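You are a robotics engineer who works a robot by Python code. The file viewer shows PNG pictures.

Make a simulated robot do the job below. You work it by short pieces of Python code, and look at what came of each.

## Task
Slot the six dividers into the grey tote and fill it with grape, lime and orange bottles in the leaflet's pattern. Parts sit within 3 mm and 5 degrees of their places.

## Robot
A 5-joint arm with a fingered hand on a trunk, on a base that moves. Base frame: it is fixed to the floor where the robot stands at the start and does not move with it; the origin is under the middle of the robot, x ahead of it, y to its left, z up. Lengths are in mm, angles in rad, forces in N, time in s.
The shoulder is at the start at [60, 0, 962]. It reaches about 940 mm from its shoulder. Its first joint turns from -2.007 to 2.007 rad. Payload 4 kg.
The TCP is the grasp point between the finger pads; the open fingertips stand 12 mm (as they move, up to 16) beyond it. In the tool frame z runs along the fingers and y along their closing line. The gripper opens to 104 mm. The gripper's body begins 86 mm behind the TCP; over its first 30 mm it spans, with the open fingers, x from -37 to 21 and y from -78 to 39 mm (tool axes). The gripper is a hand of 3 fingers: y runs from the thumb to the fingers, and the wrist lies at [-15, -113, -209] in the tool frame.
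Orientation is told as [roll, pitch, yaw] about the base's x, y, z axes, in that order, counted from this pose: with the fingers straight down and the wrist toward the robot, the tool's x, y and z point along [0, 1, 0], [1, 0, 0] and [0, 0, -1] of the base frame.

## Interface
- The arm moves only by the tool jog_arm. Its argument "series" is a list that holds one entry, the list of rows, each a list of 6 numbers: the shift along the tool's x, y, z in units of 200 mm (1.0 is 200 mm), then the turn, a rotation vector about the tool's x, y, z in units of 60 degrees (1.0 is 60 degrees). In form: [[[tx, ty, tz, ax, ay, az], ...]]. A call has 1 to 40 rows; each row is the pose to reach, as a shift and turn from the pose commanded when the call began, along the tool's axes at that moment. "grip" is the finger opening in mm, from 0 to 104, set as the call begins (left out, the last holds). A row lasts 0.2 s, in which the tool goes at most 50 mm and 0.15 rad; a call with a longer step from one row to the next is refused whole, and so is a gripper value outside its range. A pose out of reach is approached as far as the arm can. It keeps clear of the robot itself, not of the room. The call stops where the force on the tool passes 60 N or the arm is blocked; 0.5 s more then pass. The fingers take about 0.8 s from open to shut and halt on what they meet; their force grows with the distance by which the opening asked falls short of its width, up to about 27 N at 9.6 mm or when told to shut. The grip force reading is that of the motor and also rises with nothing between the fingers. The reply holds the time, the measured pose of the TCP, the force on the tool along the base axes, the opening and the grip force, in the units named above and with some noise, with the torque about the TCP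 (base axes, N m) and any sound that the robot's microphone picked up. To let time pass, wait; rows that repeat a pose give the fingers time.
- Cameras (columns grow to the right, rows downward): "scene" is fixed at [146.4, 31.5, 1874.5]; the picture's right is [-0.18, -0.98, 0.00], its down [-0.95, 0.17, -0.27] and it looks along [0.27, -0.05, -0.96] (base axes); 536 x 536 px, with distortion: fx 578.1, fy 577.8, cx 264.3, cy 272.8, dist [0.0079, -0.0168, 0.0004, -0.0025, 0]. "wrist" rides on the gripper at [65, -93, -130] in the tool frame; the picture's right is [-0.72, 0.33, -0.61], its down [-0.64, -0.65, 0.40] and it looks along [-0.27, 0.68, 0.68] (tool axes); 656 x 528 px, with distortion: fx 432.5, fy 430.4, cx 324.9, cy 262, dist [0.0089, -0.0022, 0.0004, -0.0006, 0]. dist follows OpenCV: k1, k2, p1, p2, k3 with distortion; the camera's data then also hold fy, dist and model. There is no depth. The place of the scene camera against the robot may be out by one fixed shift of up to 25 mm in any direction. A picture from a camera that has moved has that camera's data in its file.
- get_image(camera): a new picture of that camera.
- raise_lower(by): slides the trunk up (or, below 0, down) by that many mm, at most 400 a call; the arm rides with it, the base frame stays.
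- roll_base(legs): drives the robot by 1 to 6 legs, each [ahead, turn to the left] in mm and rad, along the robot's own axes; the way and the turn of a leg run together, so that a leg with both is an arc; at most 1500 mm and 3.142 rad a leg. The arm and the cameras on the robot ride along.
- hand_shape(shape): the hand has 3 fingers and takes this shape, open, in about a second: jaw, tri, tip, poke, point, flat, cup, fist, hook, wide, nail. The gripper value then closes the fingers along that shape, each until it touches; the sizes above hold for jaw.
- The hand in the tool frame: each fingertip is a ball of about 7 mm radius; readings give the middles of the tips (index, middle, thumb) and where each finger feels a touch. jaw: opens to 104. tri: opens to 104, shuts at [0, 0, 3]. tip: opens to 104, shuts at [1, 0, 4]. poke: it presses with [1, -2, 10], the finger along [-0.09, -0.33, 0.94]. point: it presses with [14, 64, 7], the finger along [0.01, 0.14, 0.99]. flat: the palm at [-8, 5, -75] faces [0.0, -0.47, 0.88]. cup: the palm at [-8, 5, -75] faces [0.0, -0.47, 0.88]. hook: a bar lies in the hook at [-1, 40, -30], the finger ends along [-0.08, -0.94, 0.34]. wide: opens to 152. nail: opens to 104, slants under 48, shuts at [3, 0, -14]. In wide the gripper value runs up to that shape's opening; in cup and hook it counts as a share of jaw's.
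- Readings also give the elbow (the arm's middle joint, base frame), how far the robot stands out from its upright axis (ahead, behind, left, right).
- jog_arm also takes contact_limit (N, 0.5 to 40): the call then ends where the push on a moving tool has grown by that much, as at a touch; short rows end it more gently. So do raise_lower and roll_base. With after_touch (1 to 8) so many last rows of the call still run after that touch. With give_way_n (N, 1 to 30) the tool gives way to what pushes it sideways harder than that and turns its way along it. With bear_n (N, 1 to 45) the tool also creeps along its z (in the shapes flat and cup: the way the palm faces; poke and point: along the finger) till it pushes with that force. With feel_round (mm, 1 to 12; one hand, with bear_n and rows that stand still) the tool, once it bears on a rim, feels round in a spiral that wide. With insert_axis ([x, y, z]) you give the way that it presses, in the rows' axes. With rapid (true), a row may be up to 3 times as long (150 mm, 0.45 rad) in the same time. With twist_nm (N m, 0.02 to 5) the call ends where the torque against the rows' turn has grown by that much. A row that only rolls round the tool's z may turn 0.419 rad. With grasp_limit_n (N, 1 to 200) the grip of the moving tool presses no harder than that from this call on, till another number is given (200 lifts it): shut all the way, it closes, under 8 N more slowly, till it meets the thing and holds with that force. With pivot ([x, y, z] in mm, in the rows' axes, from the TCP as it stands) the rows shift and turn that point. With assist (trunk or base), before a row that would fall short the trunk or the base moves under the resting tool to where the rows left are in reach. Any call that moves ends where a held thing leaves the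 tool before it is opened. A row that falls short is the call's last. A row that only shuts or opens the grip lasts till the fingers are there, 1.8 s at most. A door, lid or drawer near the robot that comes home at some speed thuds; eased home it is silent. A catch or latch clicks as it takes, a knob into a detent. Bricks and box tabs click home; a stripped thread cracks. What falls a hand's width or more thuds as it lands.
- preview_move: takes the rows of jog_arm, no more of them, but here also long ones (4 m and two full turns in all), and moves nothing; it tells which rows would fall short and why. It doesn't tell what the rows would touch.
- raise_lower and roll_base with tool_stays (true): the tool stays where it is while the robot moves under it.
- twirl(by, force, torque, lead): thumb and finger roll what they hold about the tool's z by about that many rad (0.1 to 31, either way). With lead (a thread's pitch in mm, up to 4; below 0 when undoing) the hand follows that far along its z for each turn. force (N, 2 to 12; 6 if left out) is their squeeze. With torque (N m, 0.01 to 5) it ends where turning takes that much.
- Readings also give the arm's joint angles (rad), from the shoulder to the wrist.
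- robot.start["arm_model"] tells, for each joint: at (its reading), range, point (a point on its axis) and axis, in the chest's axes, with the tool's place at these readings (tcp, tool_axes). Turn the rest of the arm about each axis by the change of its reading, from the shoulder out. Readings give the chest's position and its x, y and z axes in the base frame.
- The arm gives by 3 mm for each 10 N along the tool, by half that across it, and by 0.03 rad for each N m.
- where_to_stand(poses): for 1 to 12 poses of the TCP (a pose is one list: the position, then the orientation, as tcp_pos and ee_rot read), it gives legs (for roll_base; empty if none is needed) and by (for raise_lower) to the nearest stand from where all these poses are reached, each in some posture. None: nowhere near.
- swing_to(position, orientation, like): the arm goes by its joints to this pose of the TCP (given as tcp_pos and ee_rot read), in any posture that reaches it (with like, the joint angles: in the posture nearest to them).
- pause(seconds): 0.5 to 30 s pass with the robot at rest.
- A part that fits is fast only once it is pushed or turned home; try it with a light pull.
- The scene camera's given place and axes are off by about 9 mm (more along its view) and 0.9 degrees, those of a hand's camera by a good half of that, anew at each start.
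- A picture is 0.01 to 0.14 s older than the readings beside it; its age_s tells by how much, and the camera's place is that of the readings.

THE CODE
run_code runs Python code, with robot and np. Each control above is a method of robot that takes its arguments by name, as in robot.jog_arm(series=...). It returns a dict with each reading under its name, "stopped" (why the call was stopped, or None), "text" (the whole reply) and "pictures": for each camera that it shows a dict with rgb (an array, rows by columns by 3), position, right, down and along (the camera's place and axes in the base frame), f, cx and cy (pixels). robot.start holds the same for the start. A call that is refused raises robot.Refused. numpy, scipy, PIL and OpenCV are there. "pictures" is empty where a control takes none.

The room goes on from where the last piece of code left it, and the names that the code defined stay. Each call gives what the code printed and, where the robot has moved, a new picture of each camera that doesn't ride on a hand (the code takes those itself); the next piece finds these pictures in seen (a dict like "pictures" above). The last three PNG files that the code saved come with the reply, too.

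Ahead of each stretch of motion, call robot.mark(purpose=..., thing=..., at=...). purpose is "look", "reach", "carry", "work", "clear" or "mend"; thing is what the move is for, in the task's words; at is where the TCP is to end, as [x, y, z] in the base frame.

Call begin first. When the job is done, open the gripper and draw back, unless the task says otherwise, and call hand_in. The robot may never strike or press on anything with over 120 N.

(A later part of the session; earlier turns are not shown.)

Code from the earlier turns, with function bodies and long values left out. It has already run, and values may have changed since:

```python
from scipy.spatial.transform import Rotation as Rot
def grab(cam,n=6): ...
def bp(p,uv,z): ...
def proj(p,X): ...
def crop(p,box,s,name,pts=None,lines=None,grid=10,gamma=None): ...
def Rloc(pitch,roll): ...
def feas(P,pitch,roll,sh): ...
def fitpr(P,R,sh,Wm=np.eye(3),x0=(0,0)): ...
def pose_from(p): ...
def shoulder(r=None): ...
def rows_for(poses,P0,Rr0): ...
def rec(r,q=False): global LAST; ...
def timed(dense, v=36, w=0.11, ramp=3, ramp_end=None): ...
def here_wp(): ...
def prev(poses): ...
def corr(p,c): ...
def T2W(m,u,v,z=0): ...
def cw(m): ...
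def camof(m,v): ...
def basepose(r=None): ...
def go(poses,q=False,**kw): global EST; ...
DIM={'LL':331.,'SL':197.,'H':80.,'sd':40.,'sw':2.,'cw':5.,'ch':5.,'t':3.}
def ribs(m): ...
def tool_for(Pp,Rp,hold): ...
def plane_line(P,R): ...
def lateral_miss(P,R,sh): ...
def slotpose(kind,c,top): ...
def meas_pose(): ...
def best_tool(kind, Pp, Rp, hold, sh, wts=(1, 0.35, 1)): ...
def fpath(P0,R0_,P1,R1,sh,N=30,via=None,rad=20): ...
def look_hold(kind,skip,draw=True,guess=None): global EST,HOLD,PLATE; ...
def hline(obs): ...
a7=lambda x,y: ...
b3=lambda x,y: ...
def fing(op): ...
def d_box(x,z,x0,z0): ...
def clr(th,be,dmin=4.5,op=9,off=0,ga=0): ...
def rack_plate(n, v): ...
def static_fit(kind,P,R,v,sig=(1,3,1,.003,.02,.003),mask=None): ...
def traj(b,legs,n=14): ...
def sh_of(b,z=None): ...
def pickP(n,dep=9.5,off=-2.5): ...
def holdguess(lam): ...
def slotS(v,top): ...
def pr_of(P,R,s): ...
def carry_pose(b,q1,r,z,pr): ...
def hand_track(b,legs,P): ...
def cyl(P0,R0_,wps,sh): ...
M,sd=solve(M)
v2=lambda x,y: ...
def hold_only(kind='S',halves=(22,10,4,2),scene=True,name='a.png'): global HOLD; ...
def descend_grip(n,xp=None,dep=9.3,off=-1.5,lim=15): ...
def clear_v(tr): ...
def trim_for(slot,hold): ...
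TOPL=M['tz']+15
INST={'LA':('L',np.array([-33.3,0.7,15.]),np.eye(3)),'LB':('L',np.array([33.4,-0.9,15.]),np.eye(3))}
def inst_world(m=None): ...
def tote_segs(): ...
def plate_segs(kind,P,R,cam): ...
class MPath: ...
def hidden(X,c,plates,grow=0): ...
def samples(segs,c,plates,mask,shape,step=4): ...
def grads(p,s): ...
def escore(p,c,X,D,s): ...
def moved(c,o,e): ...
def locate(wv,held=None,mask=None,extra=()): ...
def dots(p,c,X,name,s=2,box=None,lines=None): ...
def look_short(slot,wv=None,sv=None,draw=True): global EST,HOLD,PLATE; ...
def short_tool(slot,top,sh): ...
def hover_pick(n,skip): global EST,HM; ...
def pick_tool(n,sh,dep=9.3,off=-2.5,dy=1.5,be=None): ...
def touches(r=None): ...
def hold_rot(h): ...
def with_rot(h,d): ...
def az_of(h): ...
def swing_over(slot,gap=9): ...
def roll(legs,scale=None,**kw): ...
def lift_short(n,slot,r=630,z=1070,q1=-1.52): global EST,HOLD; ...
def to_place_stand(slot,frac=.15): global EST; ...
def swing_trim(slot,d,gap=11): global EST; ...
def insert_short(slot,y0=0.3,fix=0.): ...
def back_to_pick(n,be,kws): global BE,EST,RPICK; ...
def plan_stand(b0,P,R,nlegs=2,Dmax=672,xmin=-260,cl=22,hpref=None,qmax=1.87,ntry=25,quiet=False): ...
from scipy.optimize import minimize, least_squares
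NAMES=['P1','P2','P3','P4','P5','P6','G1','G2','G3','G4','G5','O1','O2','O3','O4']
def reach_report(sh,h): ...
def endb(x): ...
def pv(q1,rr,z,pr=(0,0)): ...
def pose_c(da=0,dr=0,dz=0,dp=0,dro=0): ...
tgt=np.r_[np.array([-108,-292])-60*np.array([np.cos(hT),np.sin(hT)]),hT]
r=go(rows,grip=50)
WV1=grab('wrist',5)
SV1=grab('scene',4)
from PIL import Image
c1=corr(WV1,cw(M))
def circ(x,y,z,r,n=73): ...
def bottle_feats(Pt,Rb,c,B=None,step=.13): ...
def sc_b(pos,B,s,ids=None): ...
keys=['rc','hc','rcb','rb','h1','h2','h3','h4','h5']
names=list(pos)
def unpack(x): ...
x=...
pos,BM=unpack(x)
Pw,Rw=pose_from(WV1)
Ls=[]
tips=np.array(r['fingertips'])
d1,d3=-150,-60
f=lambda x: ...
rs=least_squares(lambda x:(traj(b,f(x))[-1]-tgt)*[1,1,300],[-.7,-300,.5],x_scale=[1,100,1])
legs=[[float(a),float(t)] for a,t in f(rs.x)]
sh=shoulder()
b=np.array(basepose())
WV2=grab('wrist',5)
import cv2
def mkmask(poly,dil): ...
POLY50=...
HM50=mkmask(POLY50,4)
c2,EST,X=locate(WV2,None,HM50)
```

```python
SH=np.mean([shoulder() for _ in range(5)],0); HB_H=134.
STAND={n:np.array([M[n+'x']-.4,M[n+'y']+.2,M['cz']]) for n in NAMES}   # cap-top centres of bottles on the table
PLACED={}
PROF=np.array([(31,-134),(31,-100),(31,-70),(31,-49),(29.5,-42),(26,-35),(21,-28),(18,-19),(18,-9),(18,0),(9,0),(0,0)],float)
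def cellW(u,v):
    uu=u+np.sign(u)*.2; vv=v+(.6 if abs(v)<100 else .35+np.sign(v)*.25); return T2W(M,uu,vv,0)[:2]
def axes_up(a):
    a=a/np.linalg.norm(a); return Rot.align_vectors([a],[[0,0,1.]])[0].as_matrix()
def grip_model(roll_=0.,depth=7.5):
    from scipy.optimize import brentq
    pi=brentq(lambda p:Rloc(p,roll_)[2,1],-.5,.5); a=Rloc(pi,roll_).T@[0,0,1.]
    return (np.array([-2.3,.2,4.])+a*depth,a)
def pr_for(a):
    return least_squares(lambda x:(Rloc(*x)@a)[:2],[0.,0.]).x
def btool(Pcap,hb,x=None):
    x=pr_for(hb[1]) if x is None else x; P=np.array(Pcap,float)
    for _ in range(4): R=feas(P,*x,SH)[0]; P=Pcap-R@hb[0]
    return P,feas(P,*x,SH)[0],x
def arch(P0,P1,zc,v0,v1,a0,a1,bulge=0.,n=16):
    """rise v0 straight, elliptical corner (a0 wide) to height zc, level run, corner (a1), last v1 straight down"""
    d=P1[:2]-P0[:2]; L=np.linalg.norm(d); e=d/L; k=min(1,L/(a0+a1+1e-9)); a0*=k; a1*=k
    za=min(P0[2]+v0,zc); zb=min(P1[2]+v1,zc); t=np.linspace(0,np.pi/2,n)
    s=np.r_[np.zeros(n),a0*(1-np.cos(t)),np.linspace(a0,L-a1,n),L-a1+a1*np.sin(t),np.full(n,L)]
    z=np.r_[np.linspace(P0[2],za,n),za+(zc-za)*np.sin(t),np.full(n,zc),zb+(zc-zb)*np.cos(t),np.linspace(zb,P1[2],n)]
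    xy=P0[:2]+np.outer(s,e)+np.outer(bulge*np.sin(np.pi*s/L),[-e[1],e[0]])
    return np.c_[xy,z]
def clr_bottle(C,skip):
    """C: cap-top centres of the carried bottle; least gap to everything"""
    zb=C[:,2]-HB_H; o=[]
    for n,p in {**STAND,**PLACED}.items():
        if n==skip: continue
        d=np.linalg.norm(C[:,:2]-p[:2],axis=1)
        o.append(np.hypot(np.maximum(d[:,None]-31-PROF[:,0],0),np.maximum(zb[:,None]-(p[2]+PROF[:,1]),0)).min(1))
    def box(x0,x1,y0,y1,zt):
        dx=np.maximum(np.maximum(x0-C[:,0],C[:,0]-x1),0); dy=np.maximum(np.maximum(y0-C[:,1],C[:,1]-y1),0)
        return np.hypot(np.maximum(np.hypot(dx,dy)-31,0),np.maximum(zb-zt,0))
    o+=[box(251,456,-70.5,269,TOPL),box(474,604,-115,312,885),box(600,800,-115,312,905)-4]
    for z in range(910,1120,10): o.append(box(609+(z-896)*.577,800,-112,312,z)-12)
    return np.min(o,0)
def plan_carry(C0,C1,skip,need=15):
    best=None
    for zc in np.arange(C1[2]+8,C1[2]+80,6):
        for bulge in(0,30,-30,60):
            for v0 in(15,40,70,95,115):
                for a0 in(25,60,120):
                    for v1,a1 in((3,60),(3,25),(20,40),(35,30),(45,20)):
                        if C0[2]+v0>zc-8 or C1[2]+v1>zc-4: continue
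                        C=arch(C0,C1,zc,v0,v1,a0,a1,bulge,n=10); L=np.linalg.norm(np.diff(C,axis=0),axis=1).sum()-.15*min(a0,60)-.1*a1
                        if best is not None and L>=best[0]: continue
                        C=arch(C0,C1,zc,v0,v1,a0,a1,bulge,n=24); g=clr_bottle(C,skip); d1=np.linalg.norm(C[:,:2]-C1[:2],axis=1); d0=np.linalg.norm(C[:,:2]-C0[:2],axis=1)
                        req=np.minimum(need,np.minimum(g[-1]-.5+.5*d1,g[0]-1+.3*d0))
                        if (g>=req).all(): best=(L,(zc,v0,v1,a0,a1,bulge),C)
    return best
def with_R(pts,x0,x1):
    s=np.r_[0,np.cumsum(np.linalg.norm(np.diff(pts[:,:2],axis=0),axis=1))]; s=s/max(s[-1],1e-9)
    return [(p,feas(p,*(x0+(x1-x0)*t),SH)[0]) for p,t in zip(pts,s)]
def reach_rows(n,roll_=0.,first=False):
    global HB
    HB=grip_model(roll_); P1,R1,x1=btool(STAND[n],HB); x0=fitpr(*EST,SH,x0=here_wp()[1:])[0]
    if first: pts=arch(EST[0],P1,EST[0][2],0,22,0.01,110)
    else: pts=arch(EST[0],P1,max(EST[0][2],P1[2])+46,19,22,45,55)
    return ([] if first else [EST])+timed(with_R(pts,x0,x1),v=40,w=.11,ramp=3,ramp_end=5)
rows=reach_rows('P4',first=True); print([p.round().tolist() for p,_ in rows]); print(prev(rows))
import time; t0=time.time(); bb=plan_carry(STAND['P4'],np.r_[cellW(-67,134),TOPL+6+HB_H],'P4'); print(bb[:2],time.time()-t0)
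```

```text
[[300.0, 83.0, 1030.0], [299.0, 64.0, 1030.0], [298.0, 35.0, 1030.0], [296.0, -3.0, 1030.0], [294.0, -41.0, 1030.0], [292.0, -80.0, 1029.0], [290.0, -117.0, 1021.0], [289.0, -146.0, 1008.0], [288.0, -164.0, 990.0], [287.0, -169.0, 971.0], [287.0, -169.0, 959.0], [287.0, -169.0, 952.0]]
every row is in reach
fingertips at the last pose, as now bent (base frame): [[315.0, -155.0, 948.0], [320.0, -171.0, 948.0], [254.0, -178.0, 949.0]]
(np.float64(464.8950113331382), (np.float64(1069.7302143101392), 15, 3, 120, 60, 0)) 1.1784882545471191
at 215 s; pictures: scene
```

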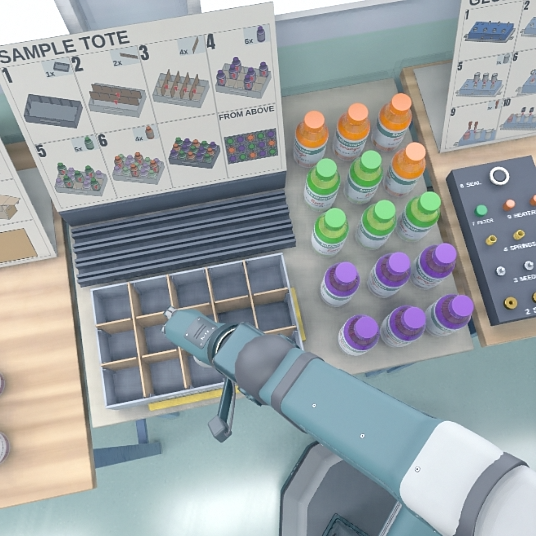

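```python
def fit_bottle(wv,c,Pt,a,mask,sig=(2,2,2,.02,.02),occ=None,draw=None,ss=(1.5,.8)):
    Rb=axes_up(a); X,D,I=bottle_feats(Pt,Rb,c); q=proj(c,X)
    k=(q[:,0]>5)&(q[:,0]<650)&(q[:,1]>5)&(q[:,1]<522); qi=np.clip(q.astype(int),0,[655,527]); k&=mask[qi[:,1],qi[:,0]]==0
    if occ is not None: k&=~occ(X)
    sg=np.array(sig,float)
    def pose(e):
        e=e*sg; Q=Rot.from_rotvec([e[3],e[4],0]).as_matrix(); return Pt+e[:3],Q@Rb
    def f(e,s):
        X,D,_=bottle_feats(*pose(e),c); return -escore(wv,c,X[k],D[k],s).sum()*.6+.5*e@e
    best=None; rg=np.random.default_rng(0)
    for t in range(5):
        e=np.zeros(5) if t==0 else rg.normal(0,.7,5)
        for s in ss: rr=minimize(f,e,args=(s,),method='BFGS',options=dict(eps=.01,maxiter=30)); e=rr.x
        if best is None or rr.fun<best.fun: best=rr
    P,R=pose(best.x); X,D,I=bottle_feats(P,R,c); sc=escore(wv,c,X[k],D[k],.8).mean()
    return P,R[:,2],X[k],sc
robot.mark(purpose="reach",thing="grape bottle",at=[float(v) for v in rows[-1][0]])
r=go(rows)
wv=grab('wrist',5); c=corr(wv,cw(M)); Pw,Rw=pose_from(wv)
Pb,ab,X,sc=fit_bottle(wv,c,STAND['P4'],np.array([0,0,1.]),HM50,sig=(2,2,1.5,.002,.002))
print(Pb,ab,sc,'cap in tool',Rw.T@(Pb-Pw),'wanted',HB[0]); dots(wv,c,X,'a.png',s=3,box=(100,150,480,528)); WG=wv
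```

```text
t 217.5 stop None P [ 290.1 -166.2  966.1] rd [289.6, -164.9, 964.9] e [0.0055, -0.042, 0.2671] F [-0.5, -0.4, 32.6] T [0.56, -0.85, 0.01] open 49.0 gf 0.0
    ['touch: [[8.5, 29.8, 10.3], -, -]', "joints allow a turn about the tool's z of: [0.0, 0.0]"]
    rows 12 err [ 2.4  3.  13.4] [ 0.93 -2.24 -0.03] tips [[6.0, 29.5, 3.4], [-11.4, 32.1, 3.8], [0.5, -33.4, 3.4]]
[ 286.89 -170.64  954.78] [0. 0. 1.] 0.3014535039591194 cap in tool [-3.54 -4.77 11.1 ] wanted [-2.3  0.2 -3.5]
at 217 s; pictures: scene, a.png
```

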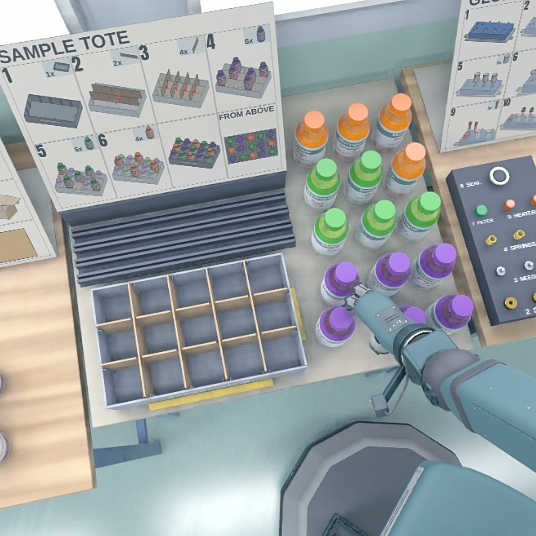

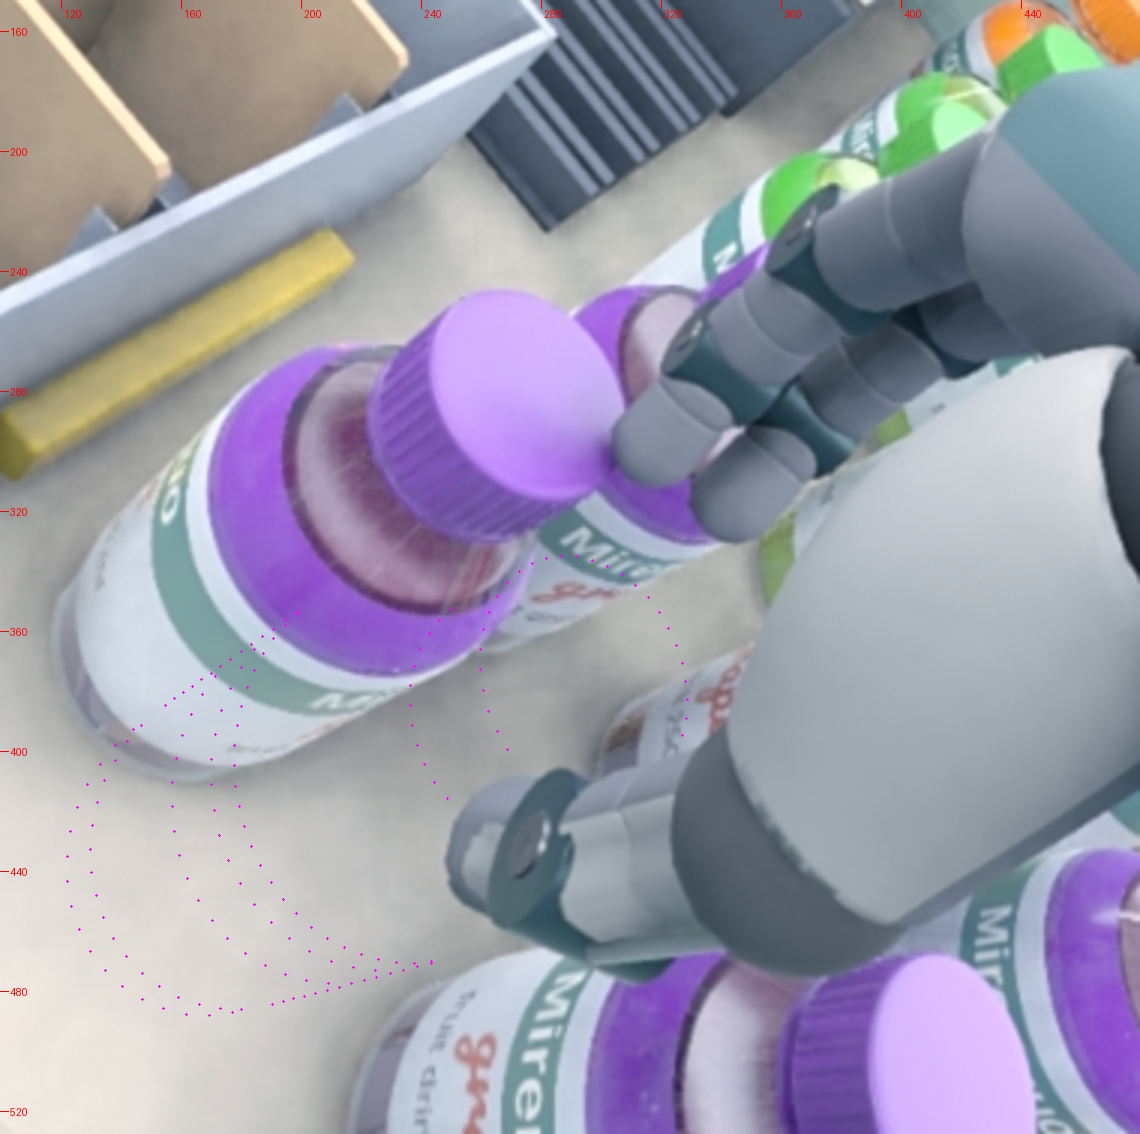

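```python
print(r['text'])
sv=grab('scene',6); cs=camof(M,'s0')
g=bp(c,np.array([[275.,281.]]),955.6)[0]; print('guess',g)
Pb,ab,X,sc=fit_bottle(wv,c,g,np.array([0,0,1.]),HM50,sig=(3,3,3,.05,.05),ss=(2.5,1.5,.8))
print(Pb,ab,np.degrees(np.arccos(ab[2])),sc,'bottom',Pb-ab*134); dots(wv,c,X,'a.png',s=3,box=(100,150,480,528))
Ls=[proj(cs,circ(*p,17.67)) for p in STAND.values()]+[proj(cs,circ(*Pb,17.67))]
crop(sv,(280,170,490,380),5,'b.png',lines=Ls,grid=20); crop(SV1,(280,170,490,380),5,'c.png',lines=Ls,grid=20);
```

```text
time: 217.5
tcp_pos: [289.6, -164.9, 964.9]
ee_rot: [0.005, -0.042, 0.266]
force: [-0.5, -0.4, 32.6]
wrist_torque: [0.56, -0.85, 0.01]
opening: 49.0
gripper_force: 0.0
shape: jaw
fingertips: [[6.0, 29.5, 3.4], [-11.4, 32.1, 3.8], [0.5, -33.4, 3.4]]
touch: [[8.5, 29.8, 10.3], -, -]
joint angles: [-1.044, 0.258, 0.0, 2.482, 0.0, -0.284, 0.009]
elbow: [11.1, -258.6, 1479.5]
joints allow a turn about the tool's z of: [0.0, 0.0]
trunk travel left (down, up): [-675.0, 315.0]
robot x, y, heading: [-153.2, -250.2, -0.771]
stands out: [307.0, 286.0, 421.0, 326.0]
chest position: [-152.4, -252.0, 1161.9]
chest axes: [[0.7171, -0.6969, 0.001], [0.6969, 0.7171, 0.0017], [-0.002, -0.0005, 1.0]]
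guess [ 310.93 -134.75  955.6 ]
[ 311.04 -135.13  956.94] [-0.01 -0.01  1.  ] 0.6233754404699943 1.649288719450487 bottom [ 312.24 -134.3   822.95]
at 217 s; pictures: a.png, b.png, c.png
```

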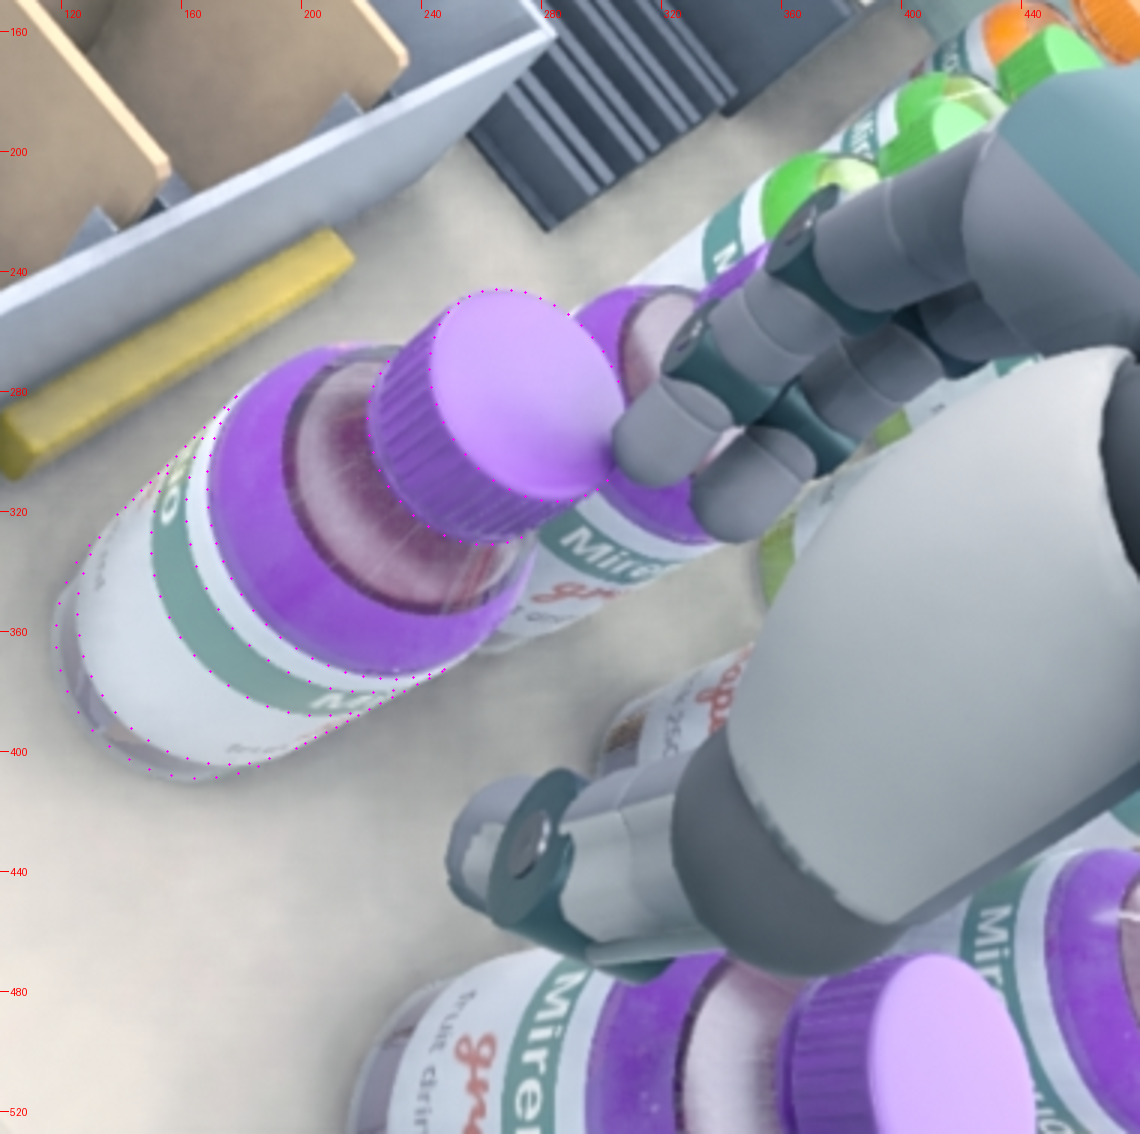

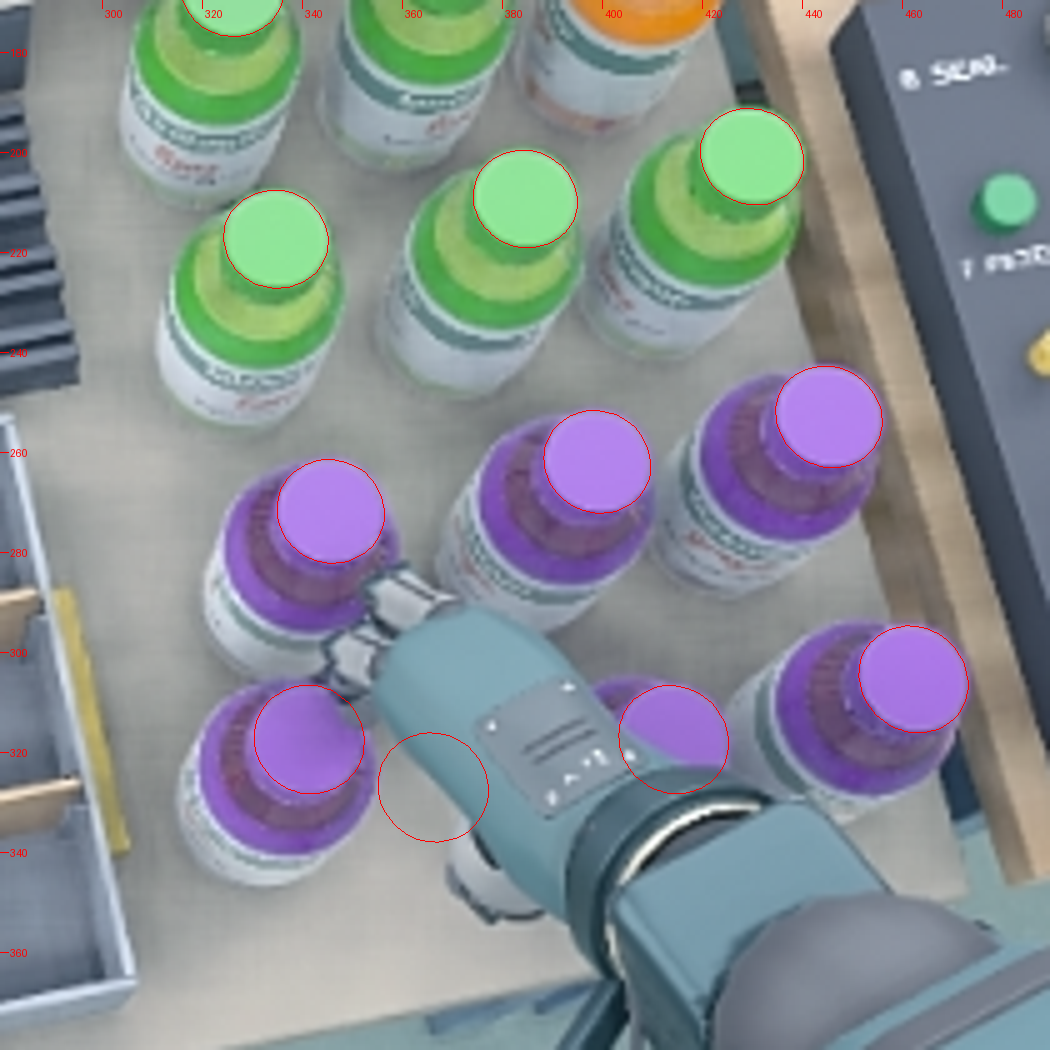

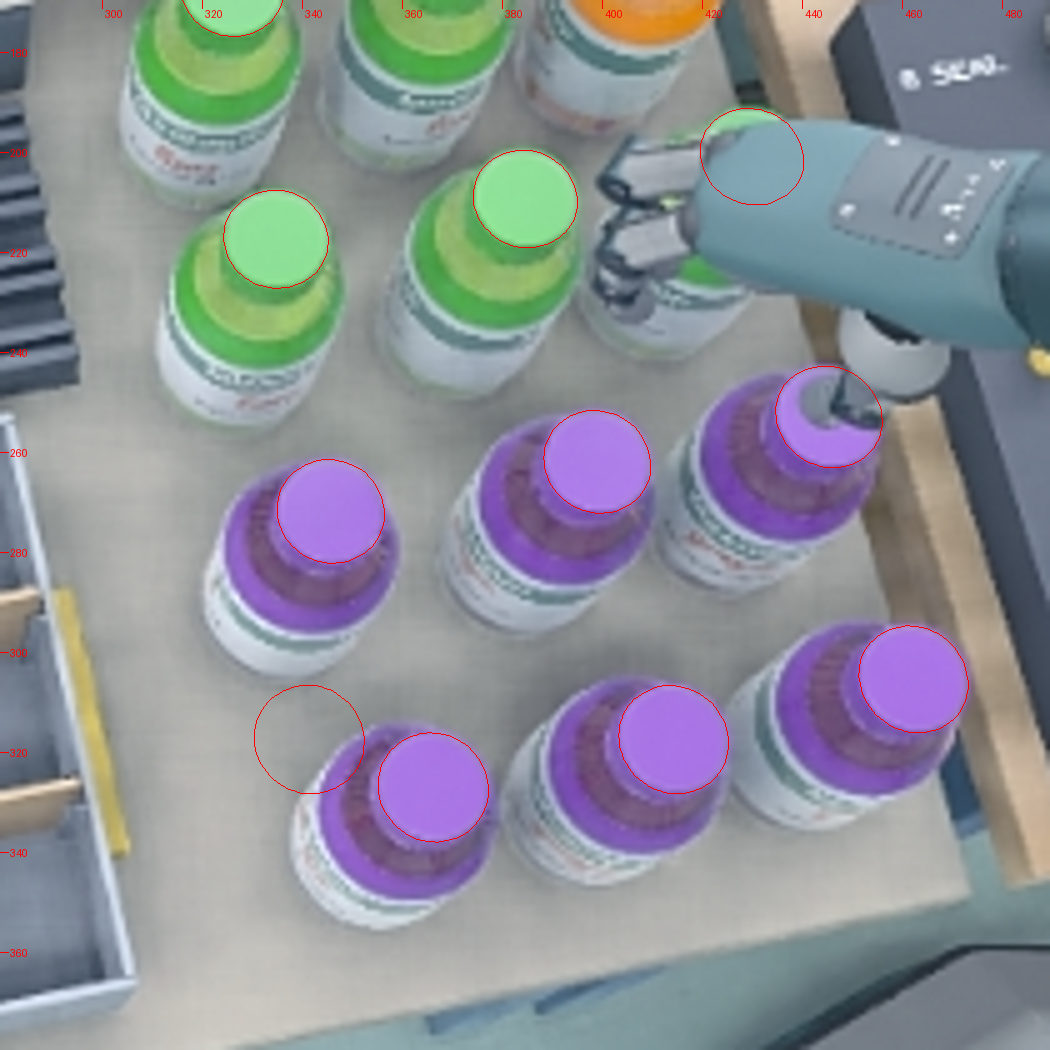

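```python
print(robot.preview_move(series=[[[0,0,0,0,0,0]]])['text'])
Pmeas=pose_from(wv)[0]; EST=rows[-1]
STAND['P4']=np.array([311.6,-134.7,M['cz']])
HB=grip_model(0.); P1,R1,x1=btool(STAND['P4'],HB); Ph=P1+[0,0,27]
pts=[np.r_[(Pmeas[:2]+EST[0][:2])/2,959.],np.r_[Pmeas[:2],967.],np.r_[Pmeas[:2],975.],np.r_[Pmeas[:2]*.8+Ph[:2]*.2,983.],np.r_[Pmeas[:2]*.45+Ph[:2]*.55,985.],np.r_[Pmeas[:2]*.13+Ph[:2]*.87,982.],Ph]
rr_=[(p,feas(p,0,0,SH)[0]) for p in pts]
print(robot.preview_move(series=[rows_for(rr_,*EST)])['text'],Ph)
```

```text
every row is in reach
fingertips at the last pose, as now bent (base frame): [[312.0, -156.0, 949.0], [320.0, -172.0, 948.0], [254.0, -178.0, 949.0]]
every row is in reach
fingertips at the last pose, as now bent (base frame): [[335.0, -118.0, 976.0], [343.0, -134.0, 975.0], [278.0, -144.0, 976.0]] [ 310.66 -132.59  979.1 ]
at 217 s; pictures: scene
```

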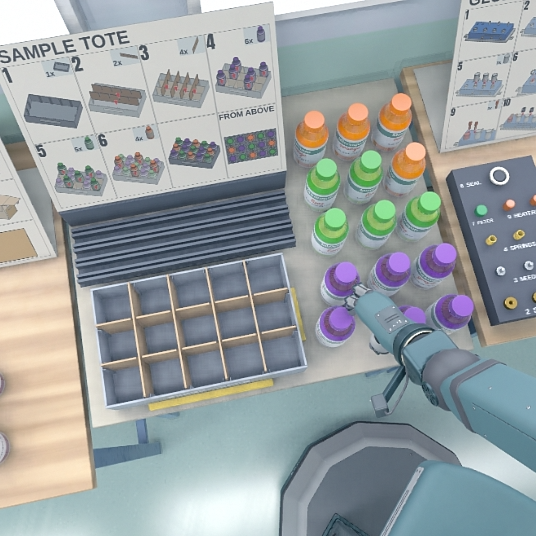

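```python
robot.mark(purpose="mend",thing="grape bottle",at=[float(v) for v in P1])
r=go(rr_)
def see_cap(n,draw=True,mask=None):
    global EST,WV
    WV=wv=grab('wrist',5); c=corr(wv,cw(M)); Pw,Rw=pose_from(wv)
    Pb,ab,X,sc=fit_bottle(wv,c,STAND[n],np.array([0,0,1.]),HM50 if mask is None else mask,sig=(2,2,1.5,.002,.002),occ=lambda X:hid_b(X,c,skip=n))
    print('  cap',Pb.round(1),'vs listed',(Pb-STAND[n]).round(1),'score',round(sc,2),'in tool',(Rw.T@(Pb-Pw)).round(1),'wanted',HB[0].round(1))
    if draw: dots(wv,c,X,'a.png',s=2)
    return Pb,(Pw,Rw),sc
def hid_b(X,c,skip=None,extra=(),grow=2.5):
    h=np.zeros(len(X),bool); o=c['position']; zs=np.r_[np.arange(-134,0,4.),0]; rs_=np.interp(zs,PROF[:10,1],PROF[:10,0])+grow
    for n,p in list({**STAND,**PLACED}.items())+[('x',e) for e in extra]:
        if n==skip: continue
        t=((p[2]+zs)[None]-o[2])/(X[:,2:]-o[2]); qx=o[0]+(X[:,:1]-o[0])*t-p[0]; qy=o[1]+(X[:,1:2]-o[1])*t-p[1]
        h|=((np.hypot(qx,qy)<rs_)&(t>0)&(t<1)).any(1)
    return h
Pb,PR,sc=see_cap('P4')
```

```text
t 219.4 stop None P [ 311.4 -132.7  978.9] rd [310.3, -134.9, 978.8] e [-0.0024, 0.0009, 0.3333] F [0.8, 0.4, -0.9] T [0.01, -0.02, -0.01] open 50.5 gf 0.0
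    ["joints allow a turn about the tool's z of: [0.0, 0.0]"]
    rows 7 err [ 0.2 -1.2 -0.3] [-0.16  0.    0.08] tips [[4.9, 32.6, 4.6], [-11.4, 32.1, 3.8], [0.5, -33.4, 3.4]]
  cap [ 312.3 -133.3  955.5] vs listed [ 0.7  1.4 -0.1] score 1.67 in tool [-0.8  0.7 23.3] wanted [-2.3  0.2 -3.5]
at 219 s; pictures: scene, a.png
```

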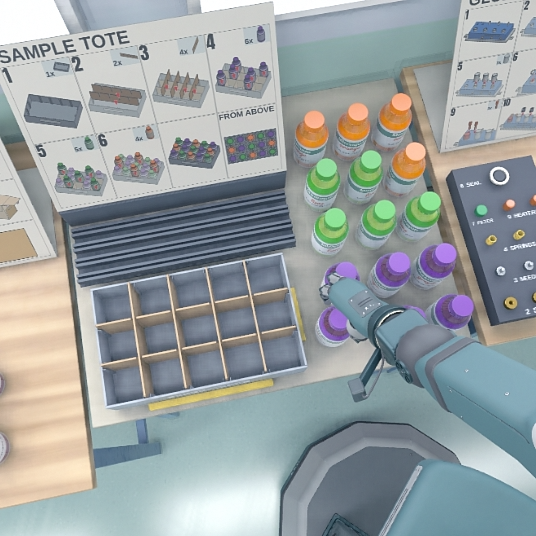

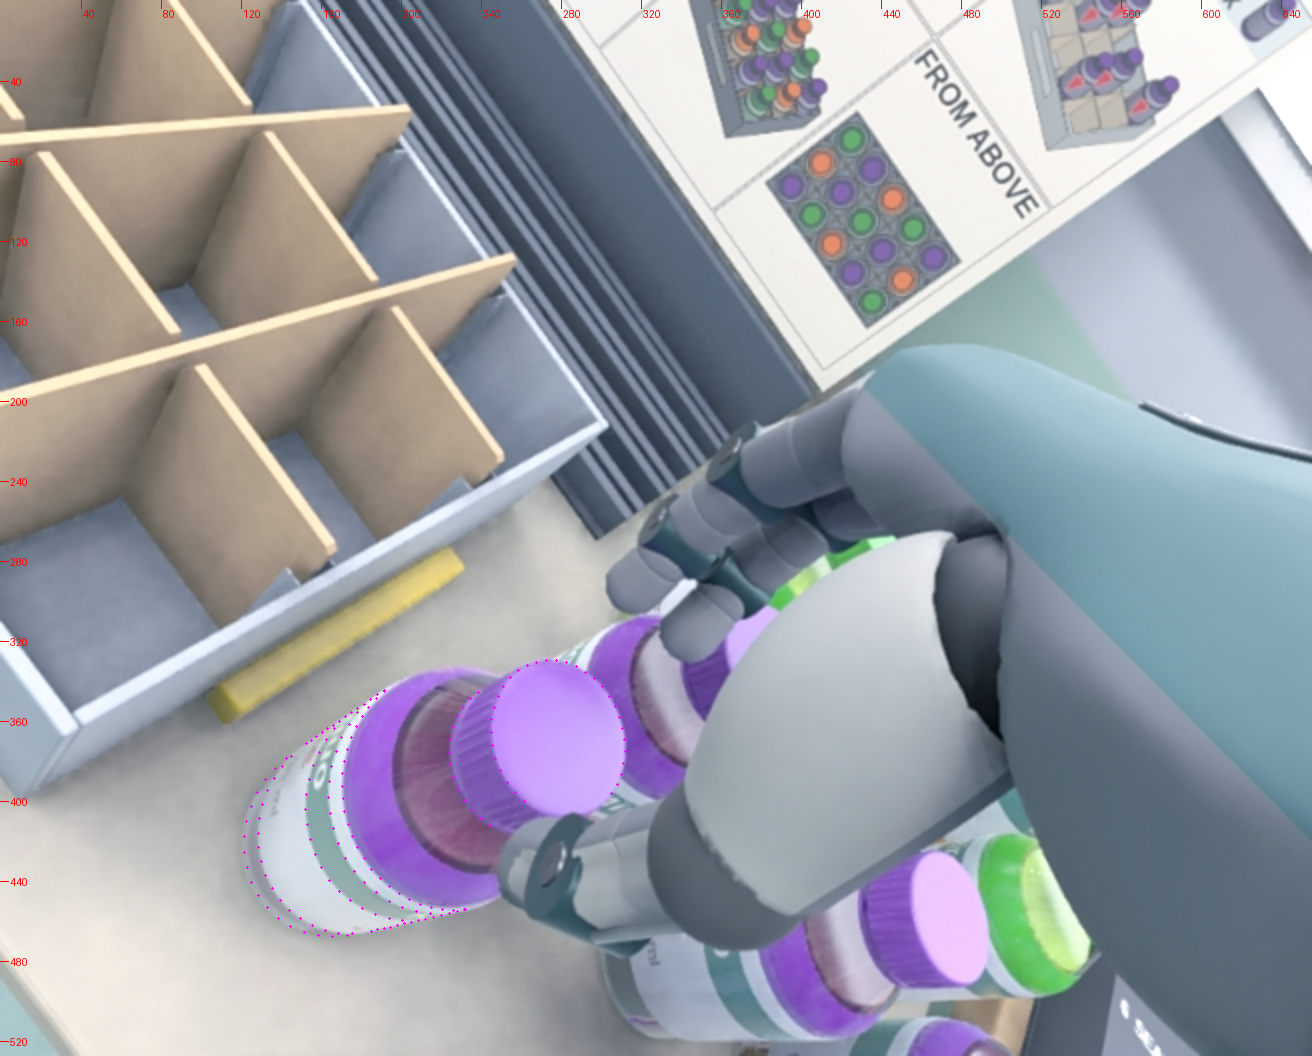

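```python
def down_on(n,Pb,PR,**kw):
    global EST
    STAND[n]=np.r_[Pb[:2],M['cz']]; EST=(PR[0],Rot.from_matrix([PR[1],EST[1]]).mean().as_matrix())
    P1,R1,x1=btool(np.r_[Pb[:2],(Pb[2]+M['cz'])/2],HB); dz=EST[0][2]-P1[2]
    pts=[P1+[0,0,dz-4.8]]+[P1+[0,0,z] for z in np.linspace(dz-4.8,0,int(np.ceil((dz-4.8)/5))+1)[1:]]
    return go([(p,feas(p,*x1,SH)[0]) for p in pts],contact_limit=3,**kw)
robot.mark(purpose="reach",thing="grape bottle",at=[float(v) for v in btool(Pb,HB)[0]])
r=down_on('P4',Pb,PR)
Pb,PR,sc=see_cap('P4'); WG=WV
```

```text
t 221.2 stop None P [ 310.3 -132.2  952.4] rd [310.4, -131.7, 952.0] e [-0.0001, 0.0019, 0.3334] F [0.1, -0.5, 0.2] T [0.01, -0.02, -0.03] open 50.5 gf 0.0
    ["joints allow a turn about the tool's z of: [0.0, 0.0]"]
    rows 6 err [-1.  -0.8  0.1] [-0.    0.09 -0.08] tips [[4.9, 32.6, 4.6], [-11.4, 32.1, 3.8], [0.5, -33.4, 3.4]]
  cap [ 311.4 -135.   955.3] vs listed [-0.9 -1.7 -0.3] score 1.65 in tool [-2.9  0.1 -2.9] wanted [-2.3  0.2 -3.5]
at 221 s; pictures: scene, a.png
```

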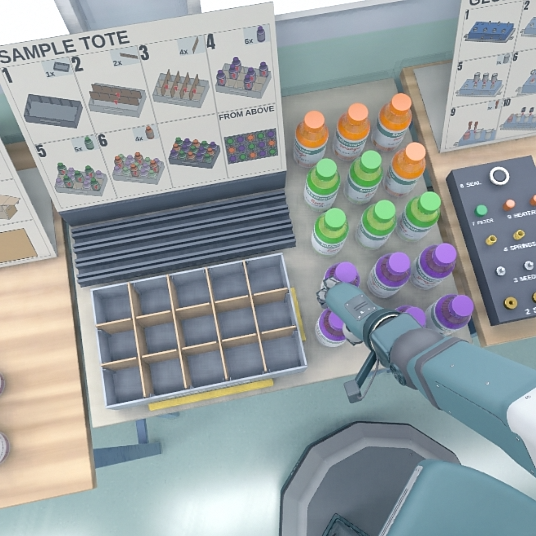

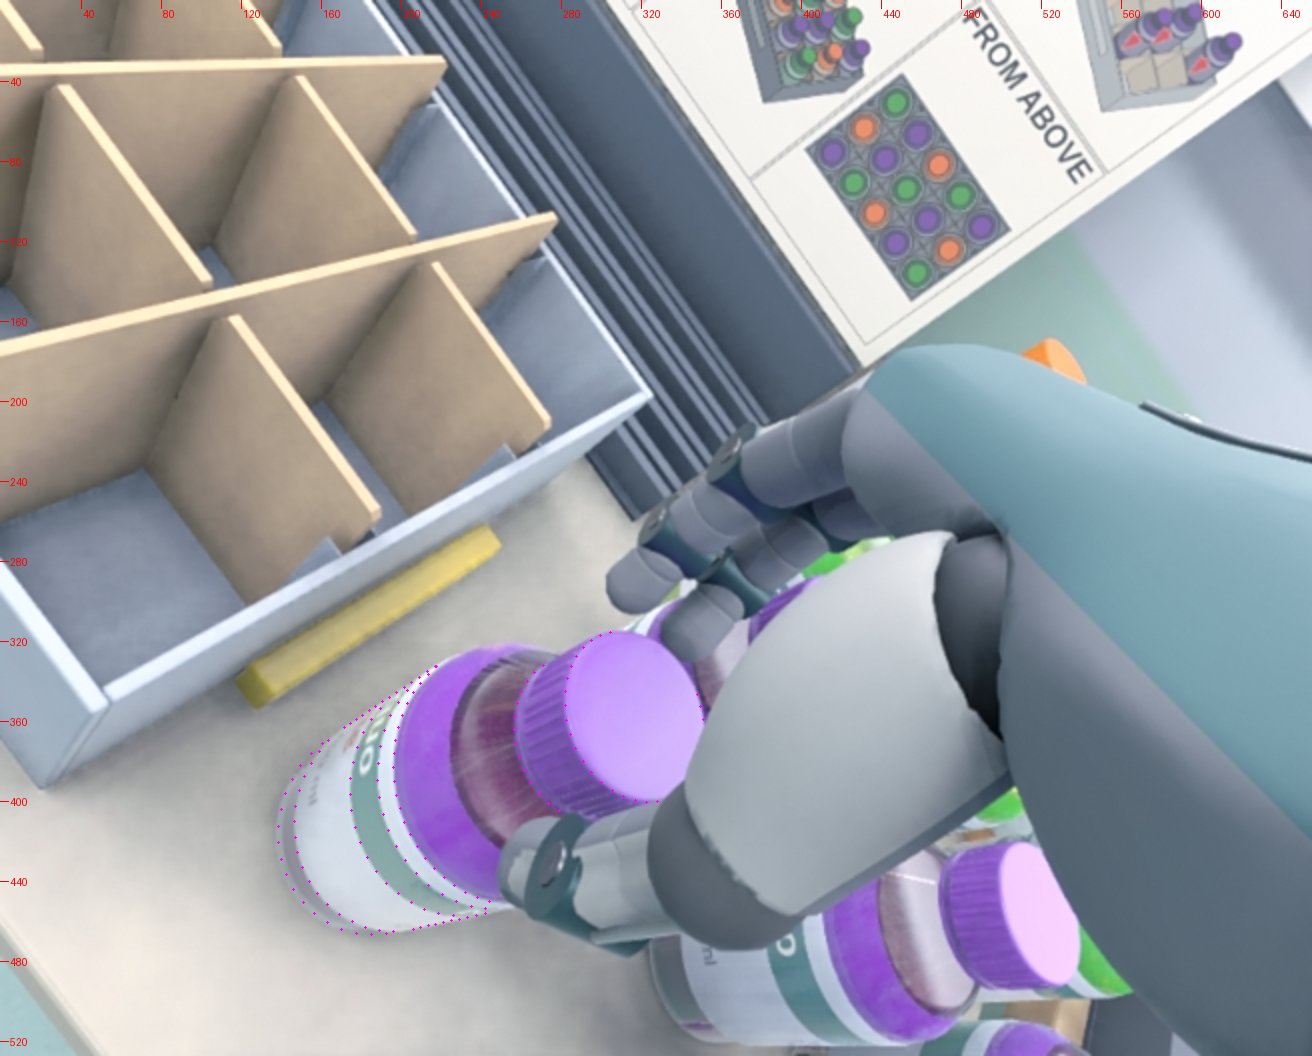

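```python
c=corr(WG,cw(M)); Pf,af,X,sc=fit_bottle(WG,c,Pb,np.array([0,0,1.]),HM50,sig=(2,2,2,.03,.03)); print('free fit of standing bottle',Pf,np.degrees(af[:2]),sc)
r=robot.jog_arm(series=[[[0,0,0,0,0,0]]],grip=0,grasp_limit_n=15); rec(r); print(r['fingertips'])
wv=grab('wrist',5); c=corr(wv,cw(M)); Pw,Rw=pose_from(wv)
Image.fromarray(wv['rgb']).resize((1312,1056),Image.LANCZOS).save('a.png')
Pf,af,X,sc=fit_bottle(wv,c,Pb,np.array([0,0,1.]),HM50,sig=(2,2,2,.03,.03)); print(Pf,np.degrees(af[:2]),sc,Rw.T@(Pf-Pw))
```

```text
free fit of standing bottle [ 311.03 -134.81  955.81] [-0.15  0.2 ] 1.658804175717285
t 223.2 stop None P [ 310.8 -131.8  952.1] rd [309.8, -131.4, 951.5] e [0.0009, 0.0017, 0.3329] F [-0.3, 0.5, -0.8] T [-0.01, 0.01, -0.01] open 27.5 gf 14.9
    ['mean force: [0.1, 0.26, 0.07]', 'touch: [[3.7, 14.8, 4.5], [-8.8, 15.4, 4.0], [-1.0, -17.6, 1.8]]', "joints allow a turn about the tool's z of: [0.0, 0.0]"]
[[5.9, 18.9, 4.4], [-10.6, 21.5, 3.9], [0.1, -22.8, 2.7]]
[ 311.22 -135.2   955.27] [-0.02 -0.12] 1.5995857162362228 [-3.38 -0.72 -3.19]
at 223 s; pictures: scene, a.png
```

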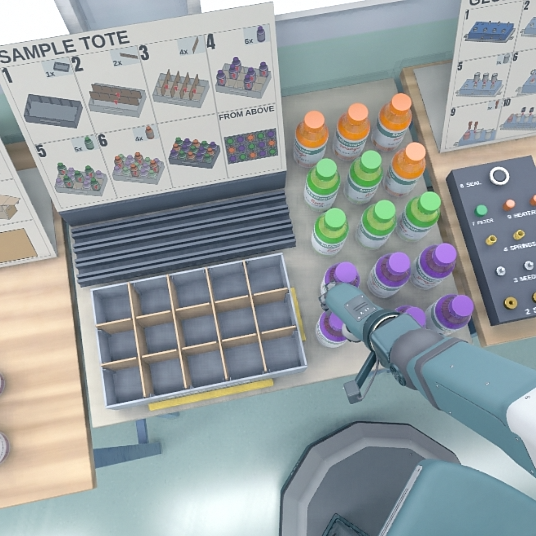

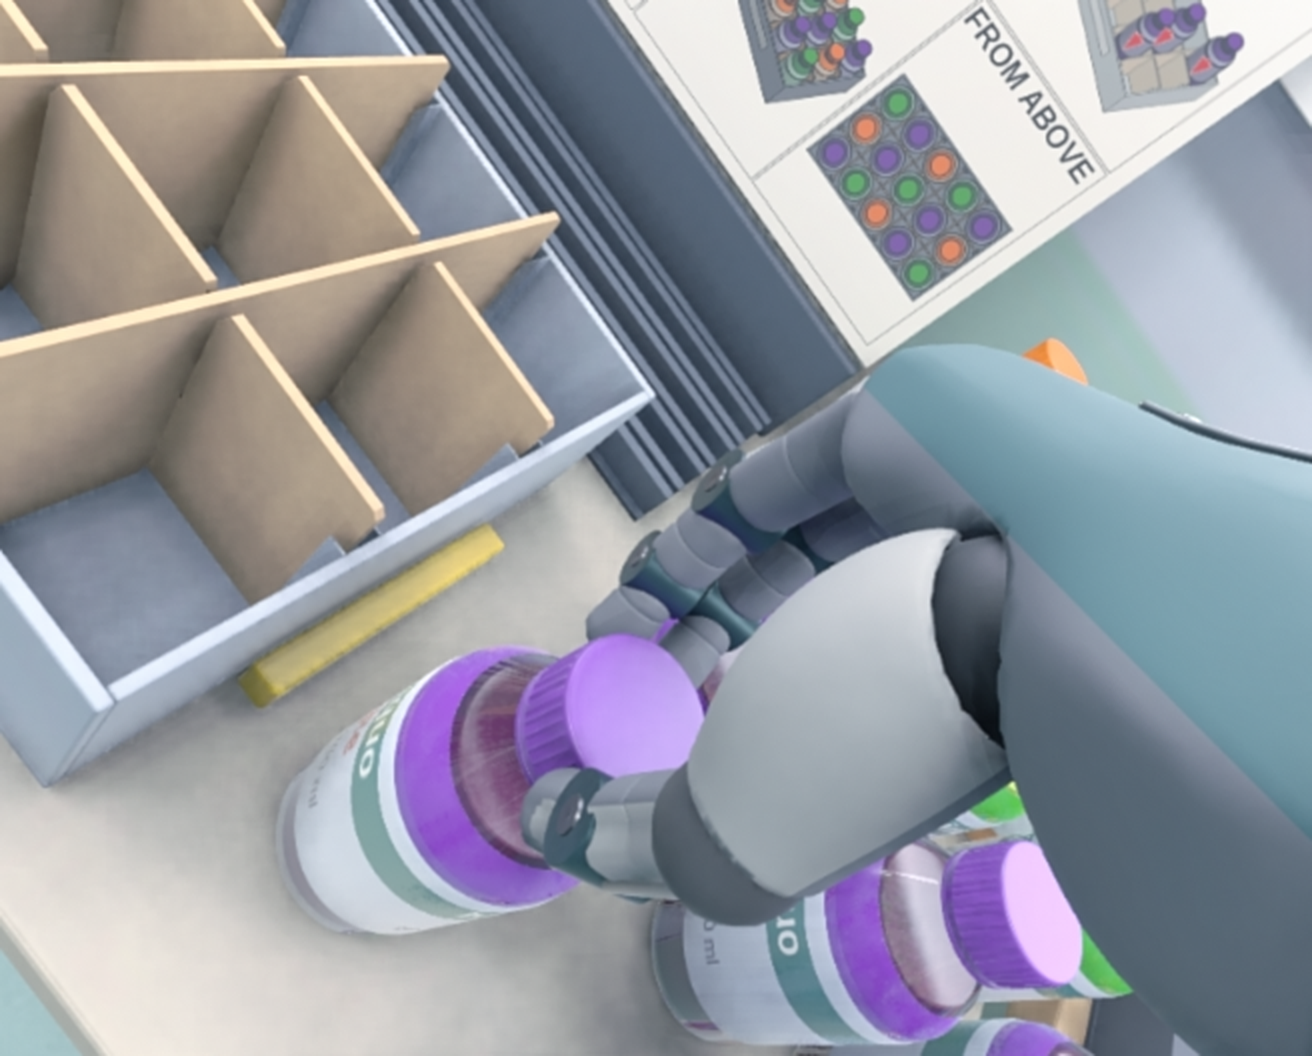

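```python
POLY28=[(1312,455),(1140,400),(980,345),(900,345),(860,385),(735,450),(700,475),(685,510),(630,545),(615,590),(585,615),(590,628),(620,622),(675,640),(712,690),(705,715),(688,765),(620,775),(580,765),(535,780),(520,815),(530,850),(580,885),(640,903),(690,905),(730,925),(780,920),(810,890),(1010,775),(1060,920),(1210,1056),(1312,1056)]
HM28=mkmask(POLY28,3)
def in_hand(wv,c,PR,n,sig=(1.5,1.5,2,.03,.03)):
    global HB
    Pw,Rw=PR
    Pf,af,X,sc=fit_bottle(wv,c,Pw+Rw@HB[0],Rw@HB[1],HM28,sig=sig,occ=lambda X:hid_b(X,c,skip=n))
    HB=(Rw.T@(Pf-Pw),Rw.T@af); print('  held',HB[0].round(2),'axis in tool deg',np.degrees(HB[1][:2]).round(2),'world tilt',np.degrees(af[:2]).round(2),'score',round(sc,2))
    return Pf,af,X,sc
def carry_rows(n,u,v,gap=6):
    global HB
    C0=EST[0]+EST[1]@HB[0]; C1=np.r_[cellW(u,v),TOPL+gap+HB_H]
    bb=plan_carry(C0,C1,n); zc,v0,v1,a0,a1,bl=bb[1]; print('  arch',np.round(bb[1],0),'len',round(bb[0]),'min gap',clr_bottle(bb[2],n).min().round(1))
    x0=fitpr(*EST,SH,x0=here_wp()[1:])[0]; x1=pr_for(HB[1]); C=bb[2]
    s=np.r_[0,np.cumsum(np.linalg.norm(np.diff(C,axis=0),axis=1))]; s/=s[-1]
    dense=[btool(p,HB,x0+(x1-x0)*min(1,max(0,t*1.5-.1)))[:2] for p,t in zip(C,s)]
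    return timed(dense,v=36,w=.11,ramp=4,ramp_end=5)
def locate2(wv,n,mask):
    P,R=pose_from(wv); c0=corr(wv,cw(M)); pl=inst_world()
    segs=tote_segs()+[s for k,p_,r_ in pl for s in plate_segs(k,p_,r_,c0)]
    X,D=samples(segs,c0,pl,mask,wv['rgb'].shape); k=~hid_b(X,c0,skip=n,extra=[P+R@HB[0]] if n else [],grow=3.5); X,D=X[k],D[k]
    sg=np.array([1,1,1,2.2,2.2,2.2]); best=None
    f=lambda e,s:-escore(wv,moved(c0,P,e*sg),X,D,s).sum()*.25+.5*e@e
    rg=np.random.default_rng(1)
    for k in range(6):
        e=np.zeros(6) if k==0 else rg.normal(0,.9,6)
        for s in(1.6,.9): r=minimize(f,e,args=(s,),method='BFGS',options=dict(eps=.01,maxiter=25)); e=r.x
        if best is None or r.fun<best.fun: best=r
    e=best.x*sg; c=moved(c0,P,e); print('  locate',e.round(2),'n',len(X),'score',round(escore(wv,c0,X,D,.9).mean(),2),'->',round(escore(wv,c,X,D,.9).mean(),2))
    return c,(P+e[:3],Rot.from_rotvec(e[3:]/1000).as_matrix()@R),X
def look_cell(n,u,v,draw=True):
    global EST,WV,BOT
    WV=wv=grab('wrist',5); c,EST,X=locate2(wv,n,HM28); Pf,af,Xb,sc=in_hand(wv,c,EST,n)
    bot=Pf-af*HB_H; cw_=cellW(u,v); BOT=(Pf,af,sc)
    print('  bottom off',(bot[:2]-cw_).round(2),'over dividers',round(bot[2]-TOPL,1),'cap off',(Pf[:2]-cw_).round(2))
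    if draw: dots(wv,c,np.r_[X,Xb],'a.png',s=2)
HB=(Rw.T@(Pf-Pw),Rw.T@af); EST=(Pw,Rw)
in_hand(wv,c,EST,'P4')
rows=carry_rows('P4',-67,134); print([p.round().tolist() for p,_ in rows]); t=prev(rows); print(t); assert 'short' not in t
robot.mark(purpose="carry",thing="grape bottle",at=[*map(float,cellW(-67,134)),955.])
r=go(rows); look_cell('P4',-67,134)
```

```text
held [-3.42 -0.55 -3.03] axis in tool deg [-0.06 -0.04] world tilt [ 0.09 -0.09] score 1.65
  arch [1064.   70.    3.   60.   60.    0.] len 449 min gap 6.0
[[311.0, -132.0, 959.0], [311.0, -132.0, 973.0], [311.0, -132.0, 993.0], [311.0, -132.0, 1021.0], [310.0, -115.0, 1049.0], [307.0, -83.0, 1060.0], [305.0, -49.0, 1061.0], [302.0, -15.0, 1061.0], [299.0, 19.0, 1061.0], [297.0, 54.0, 1061.0], [294.0, 88.0, 1061.0], [292.0, 122.0, 1061.0], [289.0, 156.0, 1061.0], [287.0, 185.0, 1061.0], [286.0, 208.0, 1059.0], [285.0, 224.0, 1056.0], [284.0, 235.0, 1052.0], [284.0, 236.0, 1047.0]]
every row is in reach
fingertips at the last pose, as now bent (base frame): [[289.0, 254.0, 1044.0], [304.0, 246.0, 1044.0], [268.0, 218.0, 1045.0]]
t 227.2 stop None P [ 284.7  236.8 1049.5] rd [283.6, 235.9, 1048.2] e [-0.001, -0.0038, 0.9121] F [0.4, -0.6, -2.7] T [0.06, -0.02, -0.02] open 27.5 gf 16.0
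    ['touch: [[4.7, 15.1, 3.9], [-9.0, 16.1, 4.6], [-1.6, -18.2, 3.0]]', "joints allow a turn about the tool's z of: [0.0, 0.0]"]
    rows 18 err [0.4 0.1 2.2] [ 0.21 -0.12 -0.1 ] tips [[7.2, 19.7, 4.5], [-10.6, 21.5, 3.9], [0.1, -22.8, 2.7]]
  locate [-1.21 -0.85 -1.03 -0.42  1.09 -0.03] n 229 score 1.1 -> 1.8
  held [-3.57 -0.6  -3.46] axis in tool deg [-1.49  0.1 ] world tilt [ 1.12 -0.95] score 1.84
  bottom off [-2.81  1.81] over dividers 8.3 cap off [-0.19 -0.41]
at 227 s; pictures: scene, a.png
```

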